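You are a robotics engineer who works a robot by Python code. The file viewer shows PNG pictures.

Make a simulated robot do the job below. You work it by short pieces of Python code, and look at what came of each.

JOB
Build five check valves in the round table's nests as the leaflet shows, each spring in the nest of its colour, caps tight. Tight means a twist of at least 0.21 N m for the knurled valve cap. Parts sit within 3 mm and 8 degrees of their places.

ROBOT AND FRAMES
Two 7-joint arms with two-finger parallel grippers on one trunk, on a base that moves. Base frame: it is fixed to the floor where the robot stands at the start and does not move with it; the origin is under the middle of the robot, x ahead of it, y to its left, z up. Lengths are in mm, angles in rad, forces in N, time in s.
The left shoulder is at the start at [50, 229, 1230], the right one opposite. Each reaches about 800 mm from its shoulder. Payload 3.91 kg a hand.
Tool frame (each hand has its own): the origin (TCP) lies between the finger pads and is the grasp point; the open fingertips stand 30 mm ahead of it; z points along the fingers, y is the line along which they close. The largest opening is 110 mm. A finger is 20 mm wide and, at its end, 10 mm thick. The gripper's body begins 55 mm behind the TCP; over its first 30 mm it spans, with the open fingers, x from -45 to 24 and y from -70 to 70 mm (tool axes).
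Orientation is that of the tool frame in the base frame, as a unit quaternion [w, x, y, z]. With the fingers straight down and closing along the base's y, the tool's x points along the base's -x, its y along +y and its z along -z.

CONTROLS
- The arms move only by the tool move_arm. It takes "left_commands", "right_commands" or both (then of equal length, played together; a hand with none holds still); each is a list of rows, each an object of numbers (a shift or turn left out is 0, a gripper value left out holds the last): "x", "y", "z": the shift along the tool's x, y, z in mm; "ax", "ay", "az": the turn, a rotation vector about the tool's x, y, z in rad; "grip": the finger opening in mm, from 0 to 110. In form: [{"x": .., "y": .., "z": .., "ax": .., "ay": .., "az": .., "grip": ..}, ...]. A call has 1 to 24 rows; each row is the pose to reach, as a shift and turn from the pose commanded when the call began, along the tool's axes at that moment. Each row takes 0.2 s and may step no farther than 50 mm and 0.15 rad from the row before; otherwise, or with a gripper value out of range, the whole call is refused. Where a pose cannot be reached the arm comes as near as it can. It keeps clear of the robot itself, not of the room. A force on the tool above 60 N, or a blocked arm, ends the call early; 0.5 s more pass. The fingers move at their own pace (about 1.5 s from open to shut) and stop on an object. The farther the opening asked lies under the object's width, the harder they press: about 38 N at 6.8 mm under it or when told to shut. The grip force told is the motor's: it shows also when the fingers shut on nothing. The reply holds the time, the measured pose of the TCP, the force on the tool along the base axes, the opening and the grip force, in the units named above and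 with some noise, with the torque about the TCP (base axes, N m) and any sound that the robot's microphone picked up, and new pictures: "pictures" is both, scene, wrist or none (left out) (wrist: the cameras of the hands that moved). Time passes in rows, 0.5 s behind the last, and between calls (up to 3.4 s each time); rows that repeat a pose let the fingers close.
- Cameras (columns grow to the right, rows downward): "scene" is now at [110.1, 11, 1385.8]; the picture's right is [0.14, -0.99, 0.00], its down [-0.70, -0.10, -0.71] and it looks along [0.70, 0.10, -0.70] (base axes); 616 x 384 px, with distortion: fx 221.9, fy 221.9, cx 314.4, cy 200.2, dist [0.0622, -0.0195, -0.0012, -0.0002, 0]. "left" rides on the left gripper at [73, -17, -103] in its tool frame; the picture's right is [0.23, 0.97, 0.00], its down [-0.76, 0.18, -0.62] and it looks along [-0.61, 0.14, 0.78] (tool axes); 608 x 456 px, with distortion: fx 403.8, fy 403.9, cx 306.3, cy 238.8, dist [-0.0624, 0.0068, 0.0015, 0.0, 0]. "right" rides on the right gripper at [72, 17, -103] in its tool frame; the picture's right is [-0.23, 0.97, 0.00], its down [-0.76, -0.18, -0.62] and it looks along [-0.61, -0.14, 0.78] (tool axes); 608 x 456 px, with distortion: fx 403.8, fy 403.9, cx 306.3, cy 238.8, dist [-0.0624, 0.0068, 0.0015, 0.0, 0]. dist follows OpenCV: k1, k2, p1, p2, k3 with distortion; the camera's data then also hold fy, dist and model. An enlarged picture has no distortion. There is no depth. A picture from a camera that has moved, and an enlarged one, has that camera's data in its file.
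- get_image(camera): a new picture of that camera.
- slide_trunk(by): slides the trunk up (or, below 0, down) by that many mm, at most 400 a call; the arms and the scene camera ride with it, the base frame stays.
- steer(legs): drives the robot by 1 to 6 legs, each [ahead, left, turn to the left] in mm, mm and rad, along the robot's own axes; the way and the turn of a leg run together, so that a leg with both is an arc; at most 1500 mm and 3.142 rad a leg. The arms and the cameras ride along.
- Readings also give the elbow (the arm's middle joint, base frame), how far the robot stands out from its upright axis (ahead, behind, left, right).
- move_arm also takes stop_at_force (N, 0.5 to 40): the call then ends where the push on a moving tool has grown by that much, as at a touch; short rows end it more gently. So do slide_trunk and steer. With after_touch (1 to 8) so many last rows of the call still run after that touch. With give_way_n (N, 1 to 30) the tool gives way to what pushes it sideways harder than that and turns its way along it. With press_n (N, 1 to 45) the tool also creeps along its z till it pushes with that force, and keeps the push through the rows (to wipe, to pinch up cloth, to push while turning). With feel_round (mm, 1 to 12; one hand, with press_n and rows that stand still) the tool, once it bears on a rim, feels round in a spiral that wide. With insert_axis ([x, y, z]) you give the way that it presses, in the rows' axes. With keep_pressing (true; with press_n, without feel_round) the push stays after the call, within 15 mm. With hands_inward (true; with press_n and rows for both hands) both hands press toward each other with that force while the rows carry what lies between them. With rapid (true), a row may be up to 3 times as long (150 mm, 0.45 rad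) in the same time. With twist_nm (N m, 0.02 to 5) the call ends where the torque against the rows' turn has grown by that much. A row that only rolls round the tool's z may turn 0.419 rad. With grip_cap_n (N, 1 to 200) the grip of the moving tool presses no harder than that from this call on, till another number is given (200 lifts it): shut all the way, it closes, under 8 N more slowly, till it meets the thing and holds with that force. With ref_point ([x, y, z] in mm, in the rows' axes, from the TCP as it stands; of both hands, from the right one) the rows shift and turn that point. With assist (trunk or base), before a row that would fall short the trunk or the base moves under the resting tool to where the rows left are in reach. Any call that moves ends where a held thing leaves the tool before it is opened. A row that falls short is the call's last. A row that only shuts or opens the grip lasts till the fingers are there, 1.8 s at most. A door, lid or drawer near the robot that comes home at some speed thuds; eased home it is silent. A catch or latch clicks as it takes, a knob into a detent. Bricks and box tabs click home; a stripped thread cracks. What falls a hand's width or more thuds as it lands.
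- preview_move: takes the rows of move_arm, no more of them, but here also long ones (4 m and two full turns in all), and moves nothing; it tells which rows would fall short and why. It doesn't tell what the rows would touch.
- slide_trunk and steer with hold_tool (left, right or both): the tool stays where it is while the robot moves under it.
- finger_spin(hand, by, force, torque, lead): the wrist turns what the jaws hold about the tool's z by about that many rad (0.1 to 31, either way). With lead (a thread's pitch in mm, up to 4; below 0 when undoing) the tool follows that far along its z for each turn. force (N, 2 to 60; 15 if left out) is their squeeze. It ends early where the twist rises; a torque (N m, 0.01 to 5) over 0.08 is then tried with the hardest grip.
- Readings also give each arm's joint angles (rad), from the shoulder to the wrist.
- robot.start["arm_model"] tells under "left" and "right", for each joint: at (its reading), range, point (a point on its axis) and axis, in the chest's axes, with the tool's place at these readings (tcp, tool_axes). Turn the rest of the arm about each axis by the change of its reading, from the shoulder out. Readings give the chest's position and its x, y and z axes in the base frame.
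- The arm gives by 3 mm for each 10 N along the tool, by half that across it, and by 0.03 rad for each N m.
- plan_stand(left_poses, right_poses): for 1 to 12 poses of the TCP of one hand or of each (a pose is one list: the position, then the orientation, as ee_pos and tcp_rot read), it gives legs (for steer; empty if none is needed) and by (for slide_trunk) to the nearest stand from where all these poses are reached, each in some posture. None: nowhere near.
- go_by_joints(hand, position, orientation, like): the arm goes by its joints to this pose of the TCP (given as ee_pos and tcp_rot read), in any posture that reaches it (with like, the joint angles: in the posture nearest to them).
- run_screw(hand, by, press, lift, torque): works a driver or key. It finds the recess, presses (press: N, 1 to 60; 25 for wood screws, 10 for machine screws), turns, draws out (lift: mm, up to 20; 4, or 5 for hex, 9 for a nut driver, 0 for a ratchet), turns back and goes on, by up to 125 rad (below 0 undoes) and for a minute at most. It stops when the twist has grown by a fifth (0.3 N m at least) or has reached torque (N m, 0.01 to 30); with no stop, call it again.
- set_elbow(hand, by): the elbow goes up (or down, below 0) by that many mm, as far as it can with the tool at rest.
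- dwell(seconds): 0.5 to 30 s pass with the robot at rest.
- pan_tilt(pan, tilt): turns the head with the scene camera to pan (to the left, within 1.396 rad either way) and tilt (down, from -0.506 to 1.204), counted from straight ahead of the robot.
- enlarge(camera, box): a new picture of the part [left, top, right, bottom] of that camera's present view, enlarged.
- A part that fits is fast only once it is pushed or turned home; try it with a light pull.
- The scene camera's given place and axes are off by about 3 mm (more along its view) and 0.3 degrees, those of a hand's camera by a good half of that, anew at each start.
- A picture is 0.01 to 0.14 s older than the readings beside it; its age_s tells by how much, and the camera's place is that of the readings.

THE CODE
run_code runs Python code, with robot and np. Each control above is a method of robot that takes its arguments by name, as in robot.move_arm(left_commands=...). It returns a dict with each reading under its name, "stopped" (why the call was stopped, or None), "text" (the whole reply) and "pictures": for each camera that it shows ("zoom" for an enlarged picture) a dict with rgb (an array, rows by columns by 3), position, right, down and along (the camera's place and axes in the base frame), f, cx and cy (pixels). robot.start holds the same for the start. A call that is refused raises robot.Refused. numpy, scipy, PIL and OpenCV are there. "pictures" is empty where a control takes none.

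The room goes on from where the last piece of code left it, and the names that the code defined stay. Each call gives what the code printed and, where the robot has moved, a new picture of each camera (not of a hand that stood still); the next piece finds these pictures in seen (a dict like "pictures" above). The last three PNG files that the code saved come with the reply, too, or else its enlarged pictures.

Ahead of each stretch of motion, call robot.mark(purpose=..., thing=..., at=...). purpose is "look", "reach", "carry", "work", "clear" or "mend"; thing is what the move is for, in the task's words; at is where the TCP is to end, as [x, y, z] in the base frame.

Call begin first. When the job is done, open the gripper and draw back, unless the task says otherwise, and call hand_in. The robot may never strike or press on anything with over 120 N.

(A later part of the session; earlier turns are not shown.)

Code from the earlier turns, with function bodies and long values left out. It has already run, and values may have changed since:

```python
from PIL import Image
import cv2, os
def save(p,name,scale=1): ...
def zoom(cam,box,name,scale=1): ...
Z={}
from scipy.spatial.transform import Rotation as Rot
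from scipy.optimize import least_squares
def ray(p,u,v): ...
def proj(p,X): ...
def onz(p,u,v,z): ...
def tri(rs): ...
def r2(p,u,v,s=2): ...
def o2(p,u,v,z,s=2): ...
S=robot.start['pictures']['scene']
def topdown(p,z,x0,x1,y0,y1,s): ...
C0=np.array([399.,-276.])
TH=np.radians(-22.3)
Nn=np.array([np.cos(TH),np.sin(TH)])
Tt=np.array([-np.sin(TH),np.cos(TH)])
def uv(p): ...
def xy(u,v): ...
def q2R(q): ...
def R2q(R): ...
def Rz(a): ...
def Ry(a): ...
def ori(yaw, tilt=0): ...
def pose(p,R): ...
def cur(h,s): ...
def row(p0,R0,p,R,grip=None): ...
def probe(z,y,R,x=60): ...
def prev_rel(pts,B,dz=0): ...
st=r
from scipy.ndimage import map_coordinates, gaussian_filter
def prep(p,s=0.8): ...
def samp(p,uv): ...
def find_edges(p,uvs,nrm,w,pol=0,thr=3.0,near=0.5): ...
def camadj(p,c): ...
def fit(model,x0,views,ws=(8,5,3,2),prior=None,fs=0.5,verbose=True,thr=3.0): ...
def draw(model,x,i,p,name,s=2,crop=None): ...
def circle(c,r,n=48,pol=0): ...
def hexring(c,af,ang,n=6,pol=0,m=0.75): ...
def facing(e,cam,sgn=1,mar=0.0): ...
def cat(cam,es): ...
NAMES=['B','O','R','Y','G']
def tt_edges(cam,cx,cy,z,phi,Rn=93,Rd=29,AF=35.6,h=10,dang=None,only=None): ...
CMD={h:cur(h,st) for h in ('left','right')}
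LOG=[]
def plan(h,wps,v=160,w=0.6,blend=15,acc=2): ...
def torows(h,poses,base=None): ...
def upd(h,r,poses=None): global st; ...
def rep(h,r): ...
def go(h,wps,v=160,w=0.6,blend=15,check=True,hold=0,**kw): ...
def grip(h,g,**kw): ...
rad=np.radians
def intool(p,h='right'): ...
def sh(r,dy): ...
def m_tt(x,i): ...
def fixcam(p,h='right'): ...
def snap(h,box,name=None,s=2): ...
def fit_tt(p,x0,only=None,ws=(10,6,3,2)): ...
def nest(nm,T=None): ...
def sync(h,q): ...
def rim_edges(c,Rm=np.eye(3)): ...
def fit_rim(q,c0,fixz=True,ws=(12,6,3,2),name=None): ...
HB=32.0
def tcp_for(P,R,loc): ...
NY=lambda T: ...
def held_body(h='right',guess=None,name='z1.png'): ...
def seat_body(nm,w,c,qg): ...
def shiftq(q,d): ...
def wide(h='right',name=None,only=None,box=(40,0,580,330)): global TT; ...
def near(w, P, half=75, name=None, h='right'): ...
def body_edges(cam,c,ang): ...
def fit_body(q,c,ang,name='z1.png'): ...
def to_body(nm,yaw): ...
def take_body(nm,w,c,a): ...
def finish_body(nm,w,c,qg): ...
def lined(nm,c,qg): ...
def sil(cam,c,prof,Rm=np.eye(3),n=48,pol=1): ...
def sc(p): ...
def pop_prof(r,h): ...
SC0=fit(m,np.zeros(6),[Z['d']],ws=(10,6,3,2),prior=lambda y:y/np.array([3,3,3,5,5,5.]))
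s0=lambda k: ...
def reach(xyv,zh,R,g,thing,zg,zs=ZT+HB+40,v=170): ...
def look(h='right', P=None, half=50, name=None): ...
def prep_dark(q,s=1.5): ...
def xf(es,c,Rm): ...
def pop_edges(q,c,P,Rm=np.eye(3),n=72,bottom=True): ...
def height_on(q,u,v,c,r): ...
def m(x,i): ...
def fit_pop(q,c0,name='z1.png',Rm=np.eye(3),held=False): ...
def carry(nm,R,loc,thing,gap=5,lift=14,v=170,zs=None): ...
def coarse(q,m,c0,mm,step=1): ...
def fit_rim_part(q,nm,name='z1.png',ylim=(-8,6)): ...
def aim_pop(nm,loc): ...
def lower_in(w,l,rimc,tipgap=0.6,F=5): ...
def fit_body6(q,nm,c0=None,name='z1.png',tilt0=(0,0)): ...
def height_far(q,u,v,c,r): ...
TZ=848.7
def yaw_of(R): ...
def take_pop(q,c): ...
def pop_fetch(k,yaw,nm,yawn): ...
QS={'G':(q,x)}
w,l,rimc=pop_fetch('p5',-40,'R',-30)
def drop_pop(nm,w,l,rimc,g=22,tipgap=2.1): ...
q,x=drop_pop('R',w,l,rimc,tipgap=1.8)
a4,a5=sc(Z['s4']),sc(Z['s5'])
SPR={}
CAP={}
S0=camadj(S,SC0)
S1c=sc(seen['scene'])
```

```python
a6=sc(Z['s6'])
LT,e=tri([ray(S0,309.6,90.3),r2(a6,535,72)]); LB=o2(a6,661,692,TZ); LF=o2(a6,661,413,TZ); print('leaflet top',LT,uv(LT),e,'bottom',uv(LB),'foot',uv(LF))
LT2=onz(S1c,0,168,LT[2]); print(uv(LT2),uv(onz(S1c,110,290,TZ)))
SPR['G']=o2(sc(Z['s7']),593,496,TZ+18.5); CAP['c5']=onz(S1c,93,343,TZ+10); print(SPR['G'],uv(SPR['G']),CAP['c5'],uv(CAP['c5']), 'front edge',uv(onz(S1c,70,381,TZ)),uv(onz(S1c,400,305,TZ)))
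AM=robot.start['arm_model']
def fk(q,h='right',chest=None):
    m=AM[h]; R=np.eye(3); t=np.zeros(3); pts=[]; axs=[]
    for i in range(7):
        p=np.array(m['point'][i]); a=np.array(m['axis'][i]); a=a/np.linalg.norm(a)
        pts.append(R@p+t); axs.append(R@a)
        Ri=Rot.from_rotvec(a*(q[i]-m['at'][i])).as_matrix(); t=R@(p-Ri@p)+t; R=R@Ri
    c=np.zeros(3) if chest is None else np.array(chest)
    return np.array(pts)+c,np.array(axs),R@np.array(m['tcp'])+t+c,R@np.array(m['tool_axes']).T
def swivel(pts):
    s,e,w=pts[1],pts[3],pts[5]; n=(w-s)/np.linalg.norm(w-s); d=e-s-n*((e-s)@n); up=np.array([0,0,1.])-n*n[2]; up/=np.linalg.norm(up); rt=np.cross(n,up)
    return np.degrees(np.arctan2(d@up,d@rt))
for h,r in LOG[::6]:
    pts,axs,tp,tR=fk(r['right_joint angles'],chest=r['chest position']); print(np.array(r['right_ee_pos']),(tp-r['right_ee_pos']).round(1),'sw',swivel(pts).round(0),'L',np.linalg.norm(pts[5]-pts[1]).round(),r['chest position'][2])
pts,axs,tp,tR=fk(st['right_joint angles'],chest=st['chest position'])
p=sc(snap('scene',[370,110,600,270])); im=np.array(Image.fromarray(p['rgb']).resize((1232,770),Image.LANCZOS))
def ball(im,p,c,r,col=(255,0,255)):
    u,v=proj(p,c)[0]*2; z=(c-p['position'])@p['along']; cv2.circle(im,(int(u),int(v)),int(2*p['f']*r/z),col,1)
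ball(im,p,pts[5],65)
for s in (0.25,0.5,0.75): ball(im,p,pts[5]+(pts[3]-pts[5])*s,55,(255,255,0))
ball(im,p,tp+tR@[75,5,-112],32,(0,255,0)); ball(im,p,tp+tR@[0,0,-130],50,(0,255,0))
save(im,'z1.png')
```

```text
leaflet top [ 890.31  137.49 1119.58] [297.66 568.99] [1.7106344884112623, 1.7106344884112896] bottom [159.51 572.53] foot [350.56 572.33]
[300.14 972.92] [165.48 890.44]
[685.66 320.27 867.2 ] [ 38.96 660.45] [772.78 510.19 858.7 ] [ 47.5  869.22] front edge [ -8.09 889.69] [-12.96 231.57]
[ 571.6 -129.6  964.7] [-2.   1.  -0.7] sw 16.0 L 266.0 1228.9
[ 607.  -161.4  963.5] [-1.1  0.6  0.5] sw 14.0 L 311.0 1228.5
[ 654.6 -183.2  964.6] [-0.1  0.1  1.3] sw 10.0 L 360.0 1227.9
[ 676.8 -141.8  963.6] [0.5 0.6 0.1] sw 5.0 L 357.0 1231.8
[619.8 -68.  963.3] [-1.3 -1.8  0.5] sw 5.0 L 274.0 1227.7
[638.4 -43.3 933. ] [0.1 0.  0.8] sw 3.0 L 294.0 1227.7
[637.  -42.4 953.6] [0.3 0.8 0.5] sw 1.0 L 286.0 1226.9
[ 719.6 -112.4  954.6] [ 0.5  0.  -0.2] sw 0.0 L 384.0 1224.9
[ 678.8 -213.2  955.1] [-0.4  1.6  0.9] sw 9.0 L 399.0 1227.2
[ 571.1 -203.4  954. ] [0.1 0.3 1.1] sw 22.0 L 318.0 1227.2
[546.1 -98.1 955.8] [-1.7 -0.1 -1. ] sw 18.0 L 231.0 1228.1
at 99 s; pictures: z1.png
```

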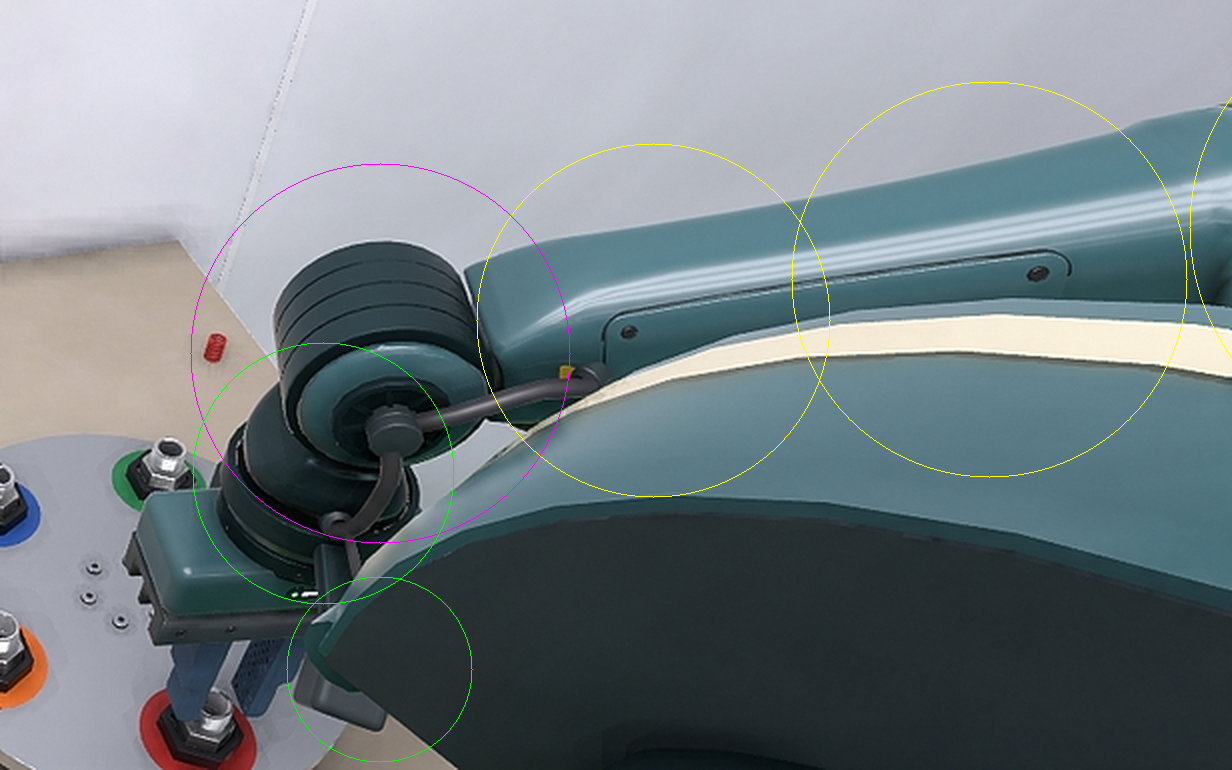

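```python
RNG=np.array(AM['right']['range']); Q0=np.array([1.05,1.2,-1.3,1.8,-1.75,1.4,-2.0])
def ik(p,R,chest,sw=5,q0=None):
    q0=Q0 if q0 is None else q0
    def f(q):
        pts,axs,tp,tR=fk(q,chest=chest); return np.r_[tp-p,200*Rot.from_matrix(tR@R.T).as_rotvec(),(swivel(pts)-sw)*0.3]
    s=least_squares(f,q0,max_nfev=40); q=s.x.copy(); q[6]=(q[6]+np.pi)%(2*np.pi)-np.pi
    return q,np.linalg.norm(s.fun[:6])
def uvz(P): P=np.atleast_2d(P); d=P[:,:2]-C0; return np.c_[d@Nn,d@Tt,P[:,2]]
la,lb=np.array([159.5,572,TZ]),np.array([298,570,1120.])
def d_leaf(P):
    P=uvz(P); e=lb-la; s=np.clip(((P-la)[:,[0,2]]@e[[0,2]])/(e[[0,2]]@e[[0,2]]),0,1); Q=la+s[:,None]*e; Q[:,1]=np.clip(P[:,1],570,1060); return np.linalg.norm(P-Q,axis=1)
HP=np.array([[x,y,z] for x in (-45,24) for y in (-70,0,70) for z in (-55,-85)]+[[x,y,-112] for x in (-48,30) for y in (-60,60)]+[[x,y,z] for x in (-10,10) for y in (-28,28) for z in (30,0)],float)
def balls(p,R,q=None,chest=None):
    B=[(p+R@h,0) for h in HP]+[(p+R@np.array([0,0,-135.]),45),(p+R@np.array([0,0,-190.]),55),(p+R@np.array([78,8,-112.]),35)]
    if q is not None:
        pts=fk(q,chest=chest)[0]; B+=[(pts[5]+(pts[3]-pts[5])*s,45) for s in np.linspace(0.1,1,10)]
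    return np.array([b[0] for b in B]),np.array([b[1] for b in B])
def clear(p,R,q=None,chest=None):
    P,r=balls(p,R,q,chest); return (531-uvz(P)[:,0]-r).min(),(d_leaf(P)-r).min()
def tilt_pose(P,beta,alpha,lz=27): R=ori(TH+rad(beta),rad(alpha)); return np.array(P)-R@np.array([0,0,lz]),R
def chest_at(uc,vc,z=1228): b=xy(uc,vc); return np.array([b[0]-3,b[1],z])
def test(name,P,beta,alpha,ch,lz=27):
    p,R=tilt_pose(P,beta,alpha,lz); q0=Q0.copy(); q0[6]=-2.3-rad(beta); q,e=ik(p,R,ch,q0=q0); w_,l_=clear(p,R,q,ch)
    bad=((q<RNG[:,0])|(q>RNG[:,1])).nonzero()[0]+1
    print(f'{name:6s} b={beta:4d} a={alpha:3d} err={e:5.1f} q={q} wall={w_:4.0f} leaf={l_:4.0f}',bad if len(bad) else '')
for uc,vc in [(-225,570),(-225,520)]:
    ch=chest_at(uc,vc); print('stand',uc,vc,xy(uc,vc))
    g=lambda k:np.r_[SPR[k][:2],TZ+15]; c_=lambda k:np.r_[CAP[k][:2],TZ+8]
    for b,a in [(0,25),(10,30),(15,35),(20,40)]: test('sprO',g('O'),b,a,ch)
    test('sprB',g('B'),0,27,ch);test('sprY',g('Y'),0,27,ch);test('sprR',g('R'),-50,0,ch);test('sprG',g('G'),40,0,ch)
    test('cap4',c_('c4'),-10,15,ch);test('cap4',c_('c4'),-60,0,ch);test('cap2',c_('c2'),0,0,ch);test('cap3',c_('c3'),-10,0,ch);test('cap5',c_('c5'),40,0,ch)
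    for b,a in [(0,0),(20,15),(30,25),(-120,-20),(-120,-25),(-105,-20)]: test('cap1',c_('c1'),b,a,ch)
    for k in NAMES: test('nest'+k,nest(k)+[0,0,HB+25],-20,0,ch)
```

```text
stand -225 570 [407.12 336.75]
sprO   b=   0 a= 25 err=  0.0 q=[ 1.31  0.46 -1.67  0.93 -2.03  1.01 -2.1 ] wall=  24 leaf=  35 
sprO   b=  10 a= 30 err=  0.0 q=[ 1.29  0.55 -1.66  1.06 -2.12  0.9  -2.17] wall=  19 leaf=  45 
sprO   b=  15 a= 35 err=  0.0 q=[ 1.26  0.61 -1.66  1.15 -2.24  0.81 -2.15] wall=  17 leaf=  50 
sprO   b=  20 a= 40 err=  0.0 q=[ 1.23  0.66 -1.65  1.21 -2.36  0.72 -2.13] wall=  16 leaf=  54 
sprB   b=   0 a= 27 err=  0.0 q=[ 1.25  0.79 -1.6   1.2  -2.12  0.96 -2.12] wall=  28 leaf=  99 
sprY   b=   0 a= 27 err=  0.0 q=[ 1.17  0.96 -1.5   1.22 -2.06  0.9  -2.31] wall=  23 leaf= 172 
sprR   b= -50 a=  0 err=  0.0 q=[ 0.95  1.19 -1.13  0.52 -1.55  1.31 -2.6 ] wall=  66 leaf= 404 
sprG   b=  40 a=  0 err=  0.0 q=[ 1.4   0.28 -1.94  2.07 -1.92  1.29 -1.58] wall= 280 leaf=  81 
cap4   b= -10 a= 15 err=  0.0 q=[ 1.11  1.06 -1.37  0.97 -1.77  1.04 -2.63] wall=  15 leaf= 289 
cap4   b= -60 a=  0 err=  0.0 q=[ 1.25  0.69 -1.48  0.21 -1.51  1.31 -2.21] wall= -34 leaf= 242 
cap2   b=   0 a=  0 err=  0.0 q=[ 1.31  0.75 -1.66  1.39 -1.72  1.28 -2.08] wall= 124 leaf=  18 
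cap3   b= -10 a=  0 err=  0.0 q=[ 1.05  1.18 -1.34  1.33 -1.7   1.28 -2.43] wall=  94 leaf= 227 
cap5   b=  40 a=  0 err=  0.0 q=[ 1.36 -0.33 -1.87  1.13 -1.66  1.28 -1.95] wall= 366 leaf=  70 
cap1   b=   0 a=  0 err=  0.0 q=[ 1.33  0.2  -1.67  0.47 -1.55  1.3  -2.48] wall=  38 leaf=  -0 
cap1   b=  20 a= 15 err=  0.0 q=[ 1.33  0.47 -1.68  1.03 -1.82  1.06 -2.45] wall=  48 leaf=  17 
cap1   b=  30 a= 25 err=  0.0 q=[ 1.29  0.59 -1.68  1.23 -1.99  0.88 -2.47] wall=  53 leaf=  25 
cap1   b=-120 a=-20 err=  0.0 q=[ 1.3   0.56 -1.65  1.03 -1.59  0.92 -0.2 ] wall=  35 leaf=  54 
cap1   b=-120 a=-25 err=  0.0 q=[ 1.28  0.62 -1.65  1.1  -1.6   0.82 -0.19] wall=  39 leaf=  62 
cap1   b=-105 a=-20 err=  0.0 q=[ 1.3   0.53 -1.64  0.92 -1.43  0.97 -0.6 ] wall=  27 leaf=  64 
nestB  b= -20 a=  0 err=  0.0 q=[ 1.79  1.69 -1.99  2.05 -1.69  1.41 -2.03] wall= 229 leaf= 223 
nestO  b= -20 a=  0 err=  0.0 q=[ 1.64  1.86 -1.91  2.45 -1.8   1.41 -1.8 ] wall= 332 leaf= 216 
nestR  b= -20 a=  0 err=  0.0 q=[ 1.6   2.35 -1.88  2.49 -1.81  1.41 -2.24] wall= 396 leaf= 318 
nestY  b= -20 a=  0 err=  0.0 q=[ 1.61  2.23 -1.81  2.1  -1.7   1.41 -2.52] wall= 333 leaf= 379 
nestG  b= -20 a=  0 err=  0.0 q=[ 1.67  1.87 -1.85  1.86 -1.65  1.41 -2.4 ] wall= 230 leaf= 331 
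stand -225 520 [388.15 290.49]
sprO   b=   0 a= 25 err=  0.0 q=[ 1.32  0.29 -1.68  0.74 -1.99  1.01 -2.12] wall=  24 leaf=  33 
sprO   b=  10 a= 30 err=  0.0 q=[ 1.3   0.39 -1.68  0.91 -2.09  0.91 -2.16] wall=  19 leaf=  46 
sprO   b=  15 a= 35 err=  0.0 q=[ 1.28  0.46 -1.68  1.02 -2.22  0.83 -2.12] wall=  17 leaf=  52 
sprO   b=  20 a= 40 err=  0.0 q=[ 1.25  0.52 -1.68  1.1  -2.34  0.73 -2.1 ] wall=  16 leaf=  54 
sprB   b=   0 a= 27 err=  0.0 q=[ 1.28  0.66 -1.64  1.13 -2.12  0.99 -2.06] wall=  28 leaf=  99 
sprY   b=   0 a= 27 err=  0.0 q=[ 1.22  0.86 -1.56  1.2  -2.09  0.93 -2.2 ] wall=  23 leaf= 172 
sprR   b= -50 a=  0 err=  0.0 q=[ 0.84  1.27 -1.04  0.84 -1.6   1.3  -2.36] wall=  66 leaf= 434 
sprG   b=  40 a=  0 err=  0.0 q=[ 1.41  0.14 -1.91  1.89 -1.85  1.29 -1.62] wall= 290 leaf=  81 
cap4   b= -10 a= 15 err=  0.0 q=[ 1.16  1.   -1.44  1.03 -1.82  1.06 -2.49] wall=  15 leaf= 289 
cap4   b= -60 a=  0 err=  0.0 q=[ 1.25  0.74 -1.5   0.48 -1.55  1.3  -1.98] wall= -34 leaf= 282 
cap2   b=   0 a=  0 err=  0.0 q=[ 1.33  0.61 -1.69  1.29 -1.7   1.28 -2.04] wall= 124 leaf=  18 
cap3   b= -10 a=  0 err=  0.0 q=[ 1.14  1.1  -1.44  1.36 -1.71  1.28 -2.31] wall=  94 leaf= 227 
cap5   b=  40 a=  0 err=  0.0 q=[ 1.32 -0.53 -1.88  0.75 -1.59  1.29 -2.13] wall= 404 leaf=  70 [2]
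cap1   b=   0 a=  0 err=  9.3 q=[ 1.32 -0.04 -1.67  0.13 -1.52  1.28 -2.58] wall=  38 leaf= -12 
cap1   b=  20 a= 15 err=  0.0 q=[ 1.33  0.3  -1.7   0.85 -1.79  1.06 -2.47] wall=  48 leaf=  16 
cap1   b=  30 a= 25 err=  0.0 q=[ 1.31  0.44 -1.7   1.09 -1.97  0.89 -2.45] wall=  53 leaf=  26 
cap1   b=-120 a=-20 err=  0.0 q=[ 1.32  0.4  -1.68  0.89 -1.56  0.92 -0.18] wall=  35 leaf=  55 
cap1   b=-120 a=-25 err=  0.0 q=[ 1.3   0.47 -1.67  0.98 -1.58  0.82 -0.16] wall=  39 leaf=  63 
cap1   b=-105 a=-20 err=  0.0 q=[ 1.31  0.37 -1.67  0.76 -1.4   0.97 -0.6 ] wall=  27 leaf=  64 
nestB  b= -20 a=  0 err=  0.0 q=[ 0.33  1.55 -0.53  2.09 -1.69  1.41 -1.86] wall= 229 leaf= 223 
nestO  b= -20 a=  0 err=  0.0 q=[ 1.77  1.66 -2.06  2.48 -1.81  1.41 -1.57] wall= 332 leaf= 216 
nestR  b= -20 a=  0 err=  0.0 q=[ 1.6   2.2  -1.92  2.59 -1.86  1.42 -1.99] wall= 396 leaf= 318 [4]
nestY  b= -20 a=  0 err=  0.0 q=[ 1.61  2.18 -1.83  2.23 -1.73  1.41 -2.34] wall= 333 leaf= 379 
nestG  b= -20 a=  0 err=  0.0 q=[ 1.69  1.8  -1.88  1.96 -1.67  1.41 -2.23] wall= 230 leaf= 331
at 99 s; pictures: none, as the robot has not moved
```

```python
HS=18.3
reach(SPR['R'],TZ+HS+12+30,ori(rad(-62)),22,'red spring',TZ+42,v=190)
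q=look(P=np.r_[SPR['R'][:2],TZ+10],name='z1.png')
```

```text
t=101.7 stop=None pos=[ 770.4 -381.1  910.2] d=[ 0.21 -1.02  1.2 ] dR=[5.49 1.37 4.35] F=[-0.1, 0.0, 0.0] M=[0.0, -0.02, -0.01] w=21.8 gf=0.1 q=[1.086, 1.103, -1.203, 0.686, -1.649, 1.367, -2.513]
at 102 s; pictures: scene, right, z1.png
```

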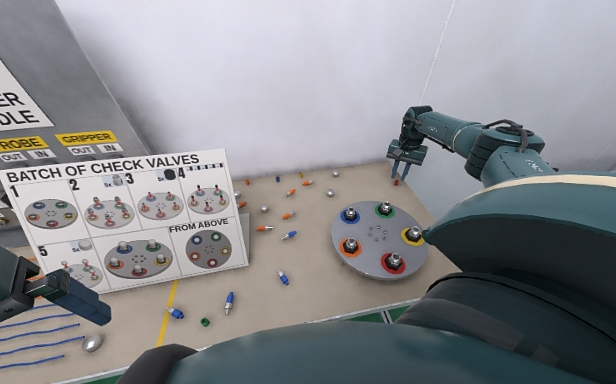

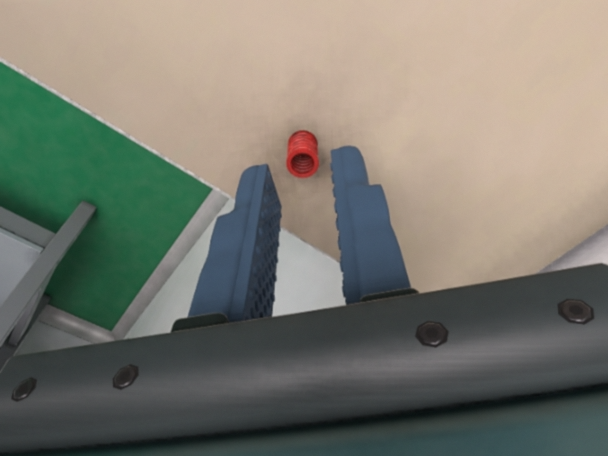

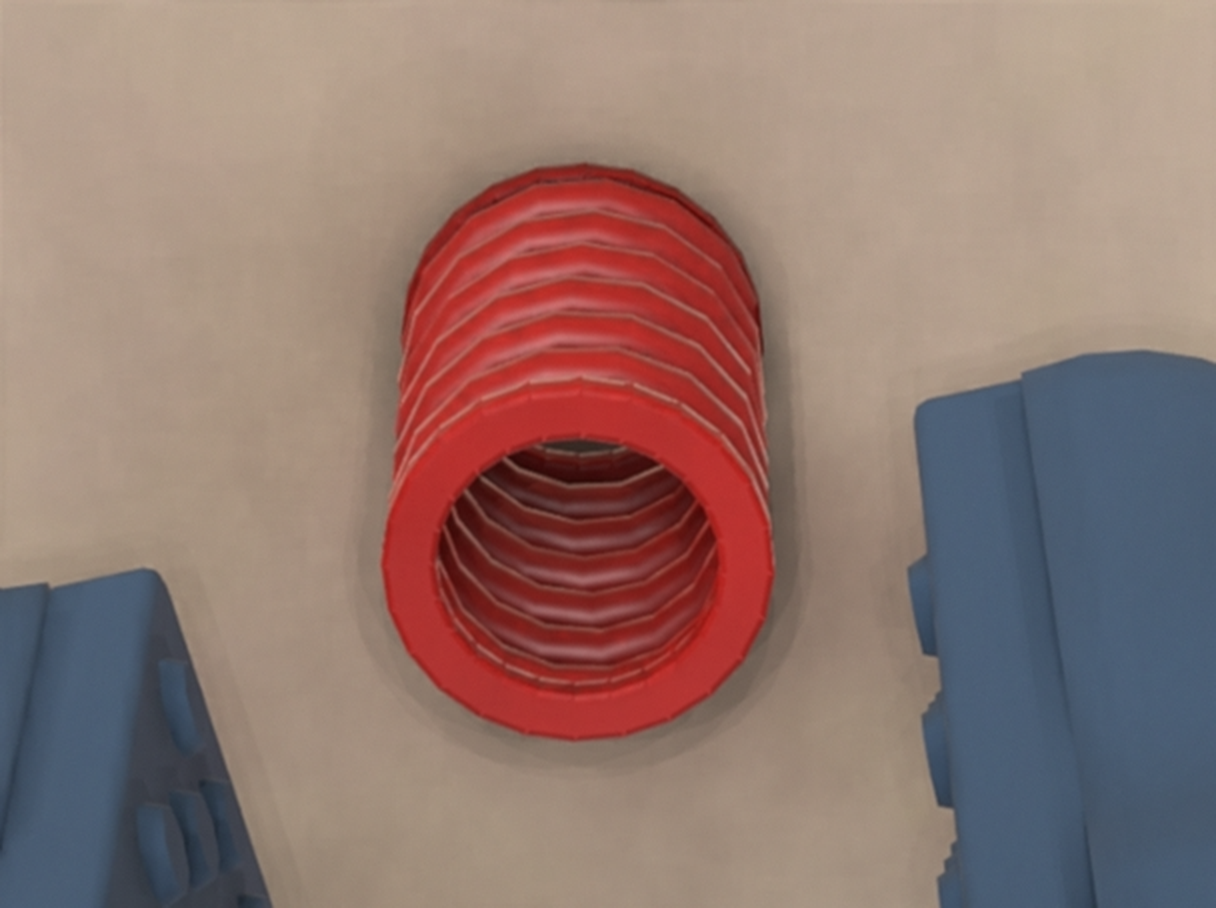

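```python
def spr_edges(q,c,r,h,ri,Rm=np.eye(3),n=72):
    es=xf([circle([0,0,h],r,n,0),circle([0,0,0],r,n,0),circle([0,0,h],ri,n,0)],c,Rm)
    facing(es[0],q,-1,-0.02); facing(es[1],q,1,0.03); facing(es[2],q,1,0.1)
    # the two sides
    ax=Rm[:,2]; d=q['position']-c; d-=ax*(d@ax); L=np.linalg.norm(d); d/=L; s=np.cross(ax,d); k=r/L
    for sg in (-1,1):
        o=sg*s*np.sqrt(1-k*k)+d*k; zs=np.linspace(1,h-1,10); es.append([c+o*(r-0.15)+zs[:,None]*ax,np.tile(ax,(10,1)),np.tile(o,(10,1)),np.zeros(10),np.ones(10,bool)])
    return es
def prep_col(q,s=1.0):
    I=q['rgb'].astype(np.float32)+8; g=I/I.mean(2,keepdims=True)*100
    q['_g']=np.stack([gaussian_filter(g[...,c],s) for c in range(3)],-1); return q
prep_col(q)
c0=o2(q,579,563,TZ+HS)
def m(x,i): return cat(q,spr_edges(q,np.r_[x[:2],TZ],x[2],x[3],x[4])[:2])
x=fit(m,[c0[0],c0[1],6.4,HS,4.6],[q],ws=(12,6,3,3),prior=lambda y:np.array([y[4]-4.6])); print(x); draw(m,x,0,q,'z1.png')
print(np.linalg.norm(o2(q,437,563,TZ+x[3])-o2(q,720,563,TZ+x[3])))
```

```text
n 61 inl 61 med 0.22
[ 769.29 -380.54    6.49   17.69    4.6 ]
9.403875044424288
at 102 s; pictures: z1.png
```

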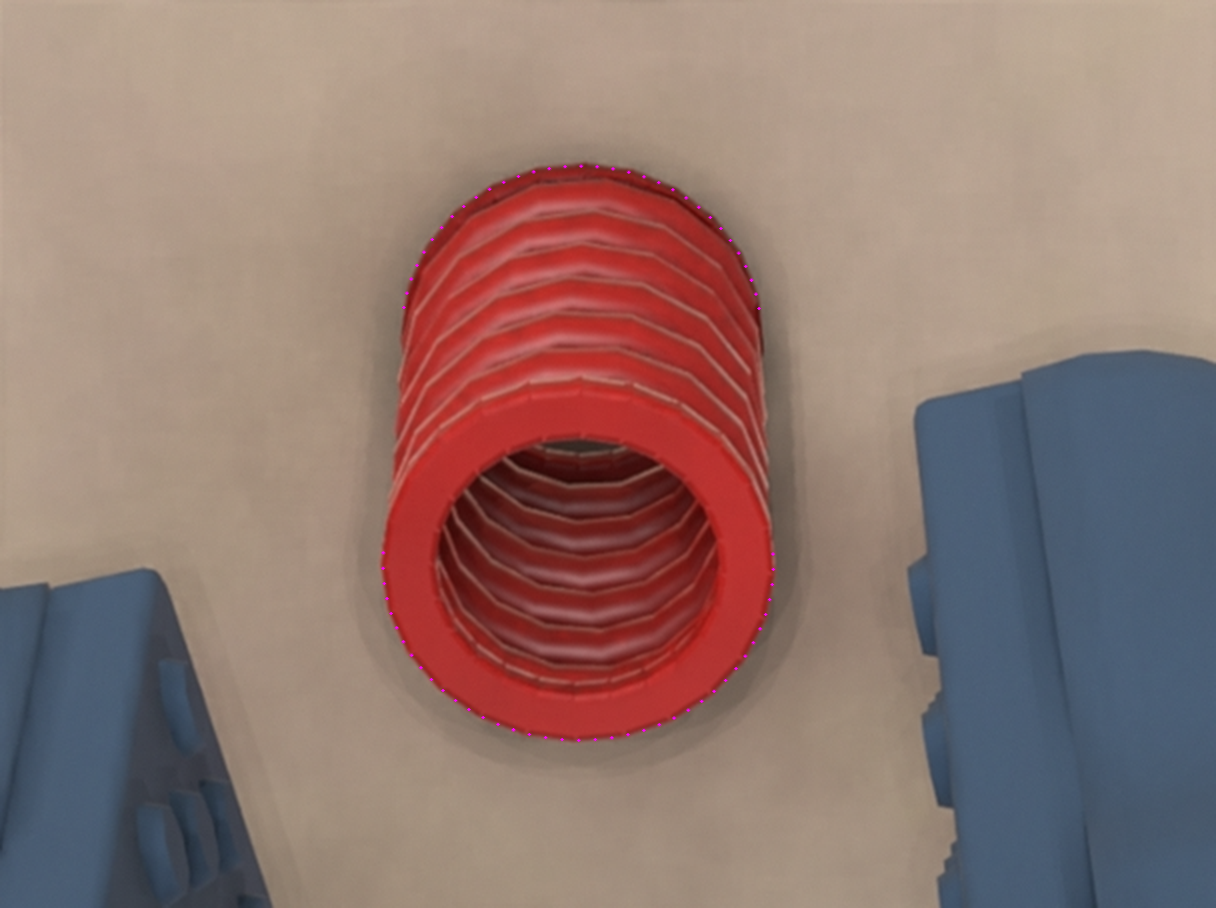

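```python
HS=17.8; RS=6.5
def fit_spr(q,c0,name='z1.png',Rm=np.eye(3),held=False,zsig=None,mm=4):
    q=prep_col(dict(q))
    def m(x,i):
        es=spr_edges(q,x[:3],RS,HS,4.7,Rm)
        es=es[:2] if held else es[:2]+es[3:]
        if held:
            for e in es: y=(e[0]-x[:3])@q['tR'][:,1]; e[4]=e[4]&(y<4.2)&(y>-5.3)
        return cat(q,es)
    c1=coarse(q,m,np.array(c0,float),mm,2)
    x=fit(m,c1,[q],ws=(6,4,3),thr=1.5,prior=(lambda y:np.array([(y[2]-c0[2])/zsig])) if zsig else None); draw(m,x,0,q,name); return x
c=fit_spr(q,np.r_[x[:2],TZ],zsig=1); print(c)
def take_spr(q,c,R,loc,thing):
    sync('right',q); b=tcp_for(c,R,loc)
    robot.mark(purpose='reach',thing=thing,at=list(b))
    r=go('right',[(b-R[:,2]*9,R),(b,)],v=25,blend=3,stop_at_force=6); assert not r['stopped']
    r=grip('right',9.5); assert 10.5<r['right_grip_width']<13.6
    qh=snap('right',[245,115,365,205]); ch=fit_spr(qh,qh['tp']+qh['tR']@loc,'z2.png',Rm=qh['tR']@R.T,held=True,zsig=0.3,mm=2.5); l=qh['tR'].T@(ch-qh['tp']); print('in tool',l)
    assert np.linalg.norm(l-loc)<2.5
    return l
R=ori(rad(-62)); loc=take_spr(q,c,R,np.array([0,-0.15,42.0]),'red spring')
```

```text
n 76 inl 71 med 0.28
[ 769.33 -380.73  848.23]
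t=103.1 stop=None pos=[ 771.  -381.1  890.8] d=[ 1.53 -0.44  0.57] dR=[-2.06 -3.43 -2.85] F=[0.1, -0.2, 0.0] M=[0.05, 0.01, -0.02] w=21.8 gf=0.0 q=[1.049, 1.08, -1.203, 0.654, -1.639, 1.318, -2.519]
t=103.9 stop=None pos=[ 771.1 -381.   890.7] d=[ 1.63 -0.34  0.47] dR=[-2.06 -3.43 -2.85] F=[0.9, 0.1, 0.0] M=[0.03, 0.0, 0.02] w=12.1 gf=13.1 q=[1.049, 1.08, -1.203, 0.654, -1.639, 1.318, -2.519]
n 36 inl 35 med 0.24
in tool [ 0.31 -0.21 41.42]
at 104 s; pictures: scene, right, z1.png, z2.png
```

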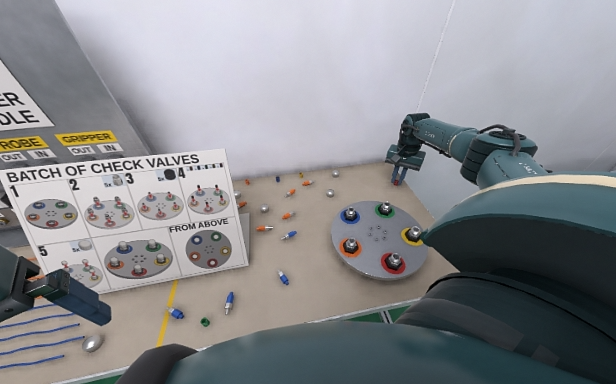

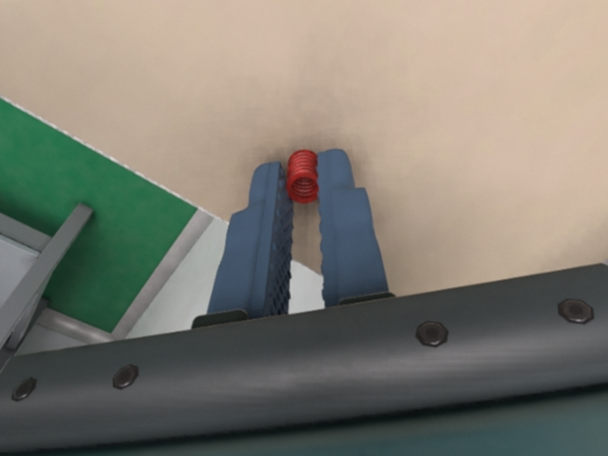

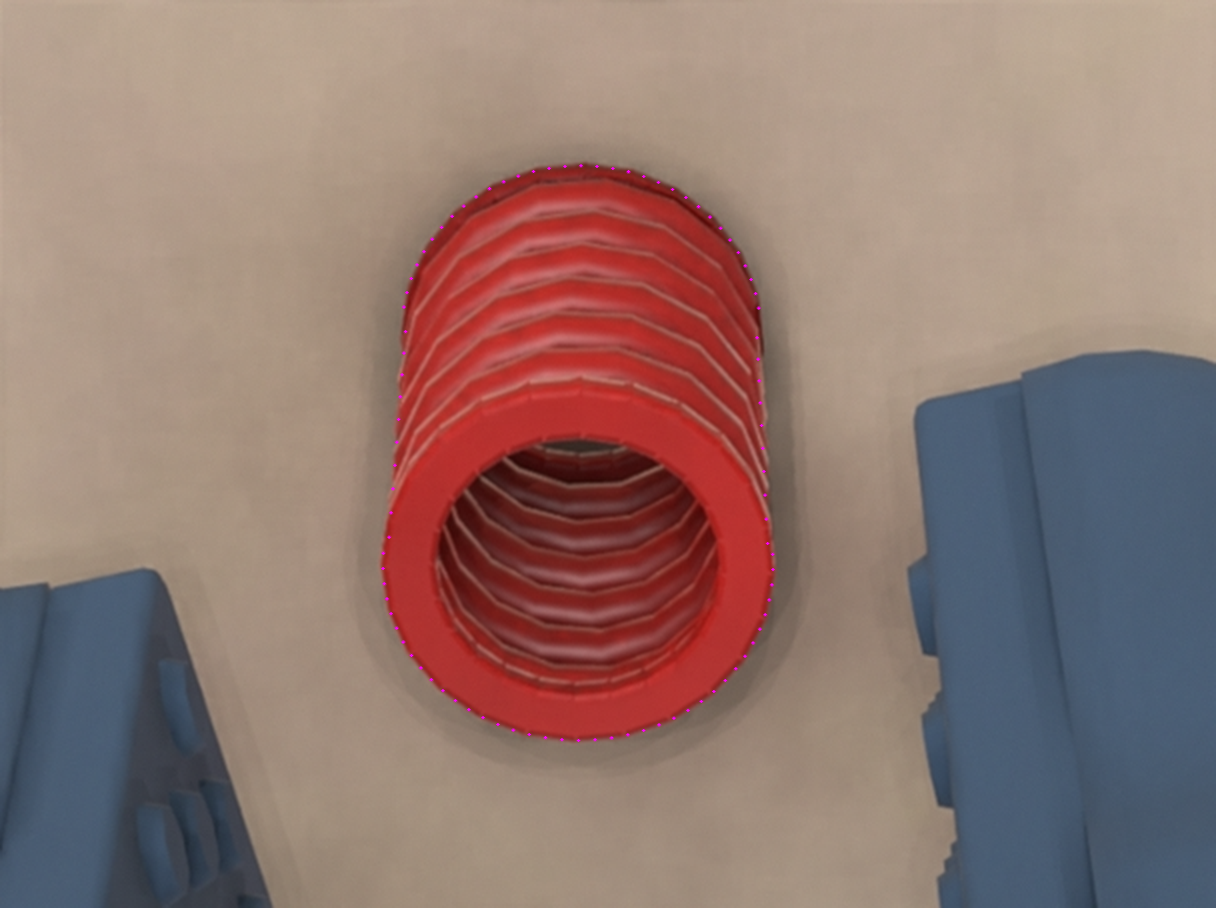

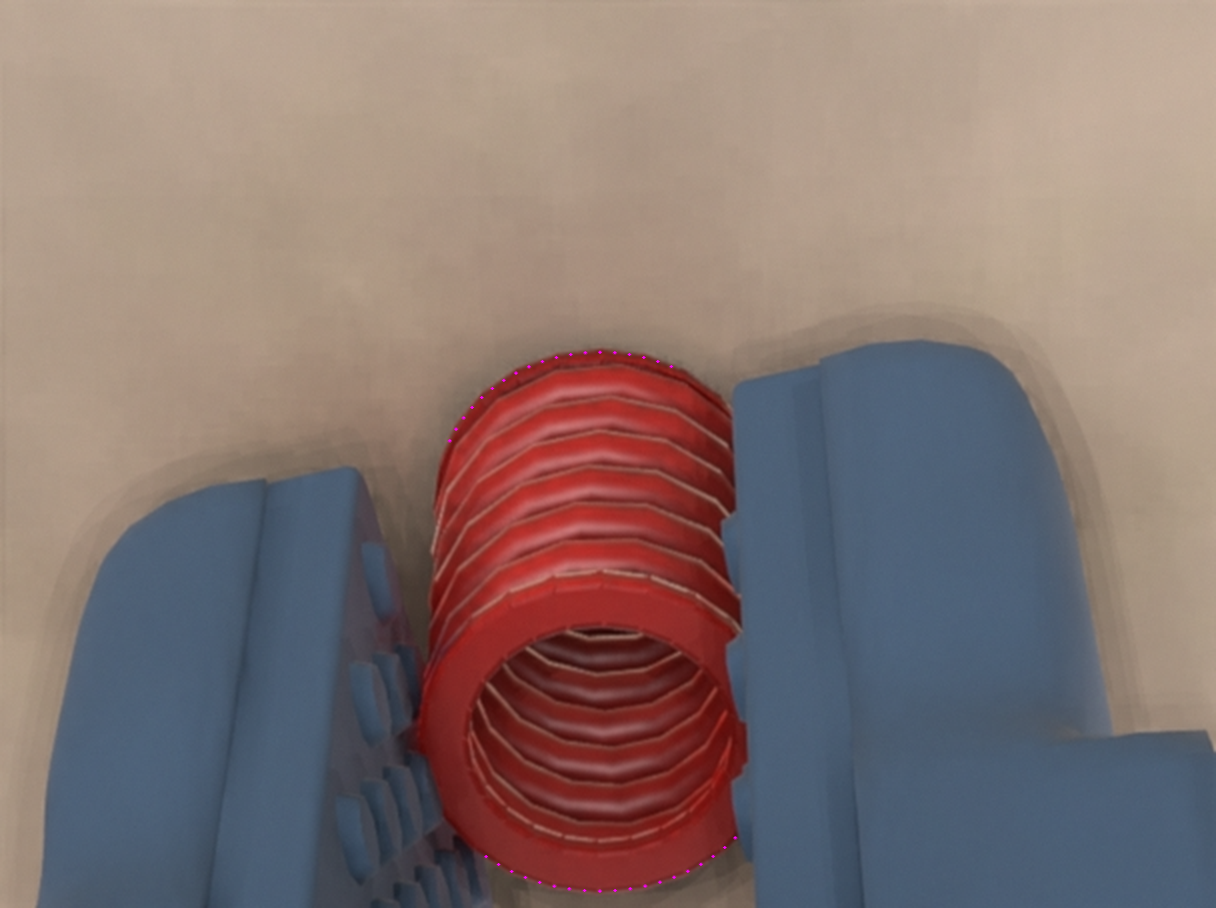

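```python
def aim_spr(nm,loc,Rg,ylim=(-8,6),box=(245,112,375,209)):
    w=wide(); q=shiftq(snap('right',box),w['d']); rimc=fit_rim_part(q,nm,ylim=ylim)
    c=fit_spr(q,q['tp']+q['tR']@loc,'z2.png',Rm=q['tR']@Rg.T,held=True,zsig=0.3,mm=1.5)
    l=q['tR'].T@(c-q['tp']); print('rim-nest',rimc-nest(nm),'in tool',l,'err',rimc-c)
    return w,l,rimc
Rn=ori(rad(-35))
carry('R',Rn,loc,'red spring into the red nest',gap=4,zs=973,v=190)
w,l,rimc=aim_spr('R',loc,Rn)
```

```text
t=107.2 stop=None pos=[548.4 -98.7 965.2] d=[ 2.32  0.15 -3.02] dR=[-4.42 -0.7  -2.9 ] F=[0.4, 0.1, 0.5] M=[0.01, -0.02, 0.02] w=12.2 gf=13.0 q=[0.956, 1.822, -1.367, 2.512, -1.815, 1.227, -1.777]
n 198 inl 187 med 0.17
shift [0.72 0.17 0.54] phi 13.63 tp [547.89 -97.87 966.77] vs cmd [ 1.81  0.97 -1.45]
n 61 inl 52 med 0.49
n 33 inl 33 med 0.16
rim-nest [-0.1   0.16 32.  ] in tool [ 0.17 -0.18 41.54] err [-2.05 -0.58 -2.43]
at 107 s; pictures: scene, right, z1.png, z2.png
```

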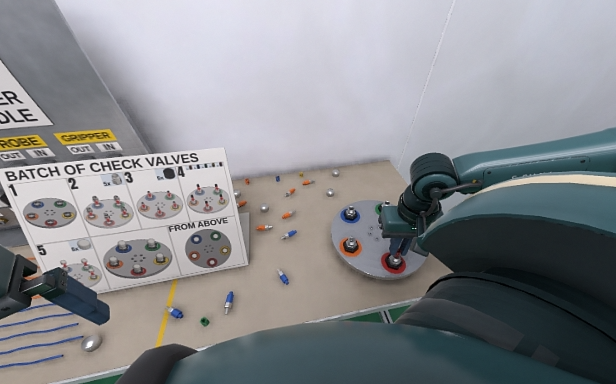

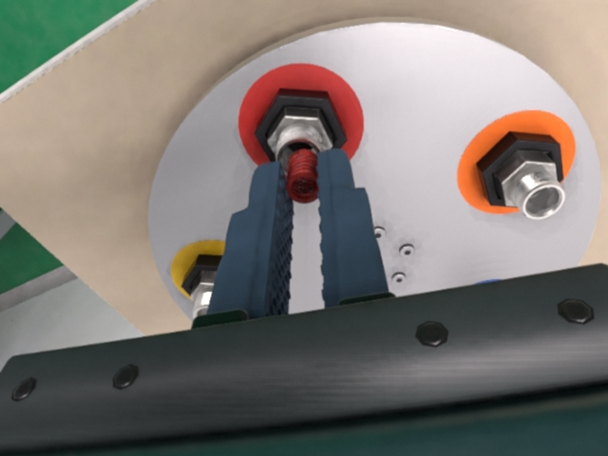

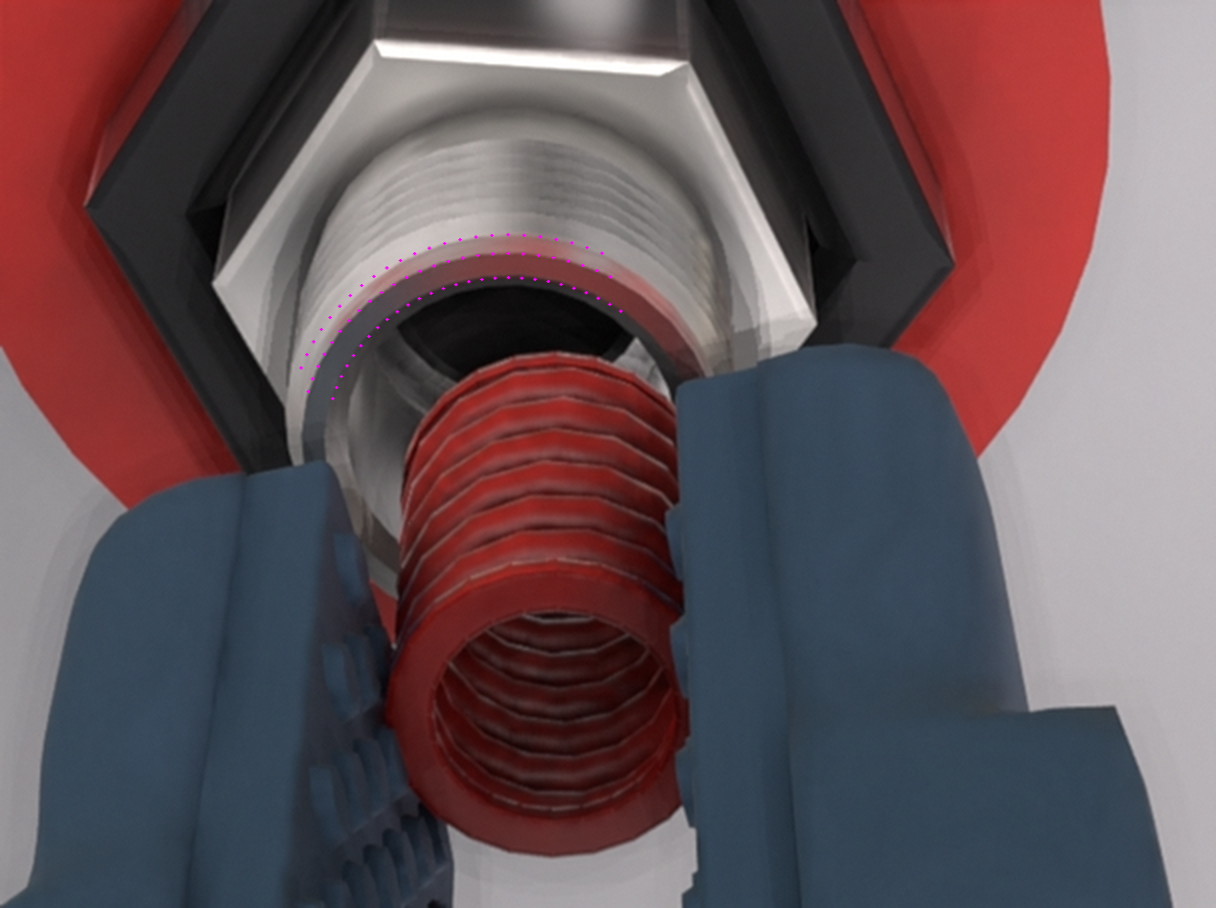

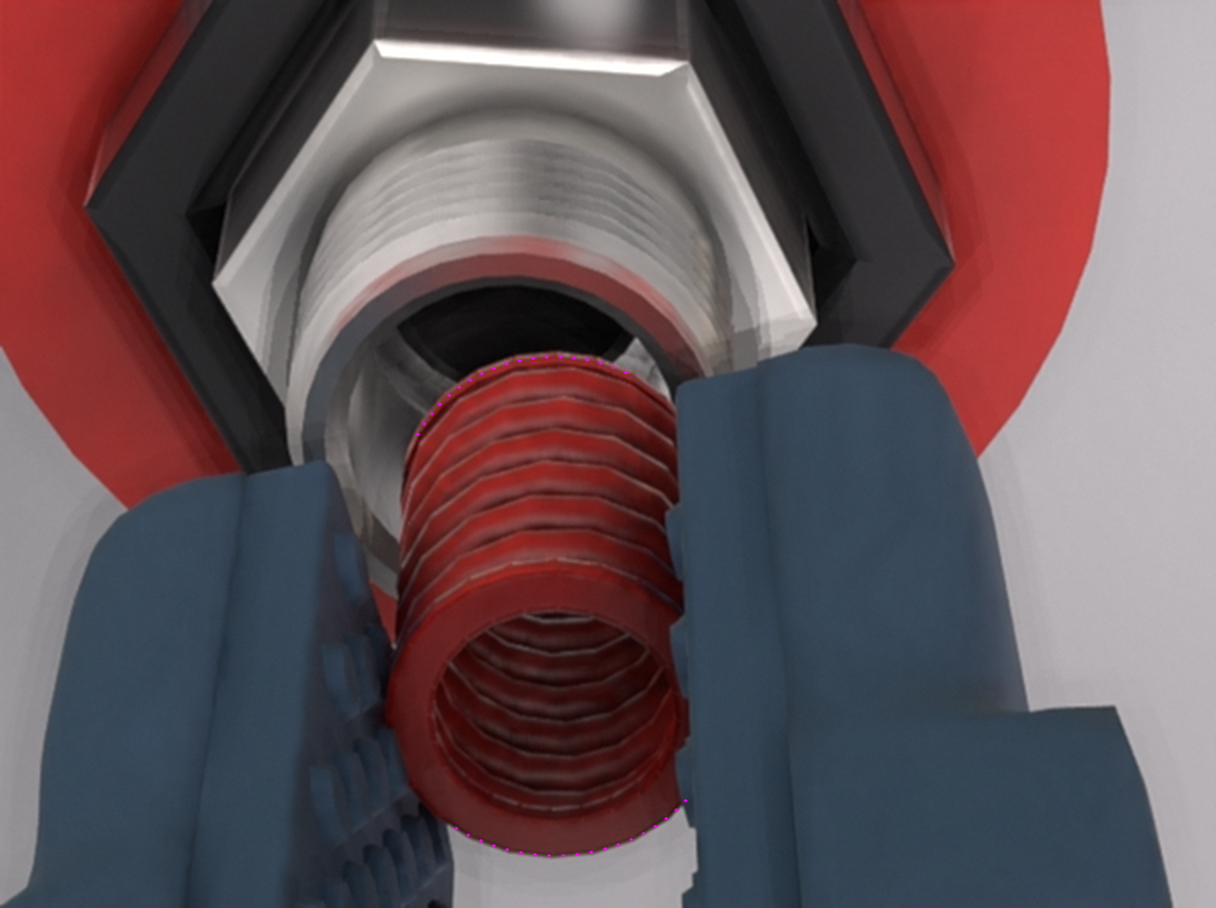

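```python
sync('right',w); e=tcp_for(rimc,w['tR'],l)
go('right',[(e+[0.3,-0.2,1.0],None,None,8)],blend=0,stop_at_force=5)
w,l,rimc=aim_spr('R',l,Rn)
```

```text
t=107.9 stop=None pos=[545.5 -99.  964.2] d=[-0.64 -0.35 -1.13] dR=[ 1.73 -1.1   1.1 ] F=[0.2, -0.4, -0.1] M=[0.02, 0.01, 0.03] w=12.2 gf=13.1 q=[0.953, 1.827, -1.374, 2.513, -1.822, 1.218, -1.78]
n 193 inl 179 med 0.18
shift [ 1.63  1.37 -0.44] phi 13.62 tp [546.14 -98.45 965.29] vs cmd [ 0.    0.2  -0.04]
n 57 inl 49 med 0.26
n 34 inl 33 med 0.2
rim-nest [-0.01  0.16 32.  ] in tool [ 0.1  -0.22 41.66] err [-0.19  0.06 -0.83]
at 108 s; pictures: scene, z1.png, z2.png
```

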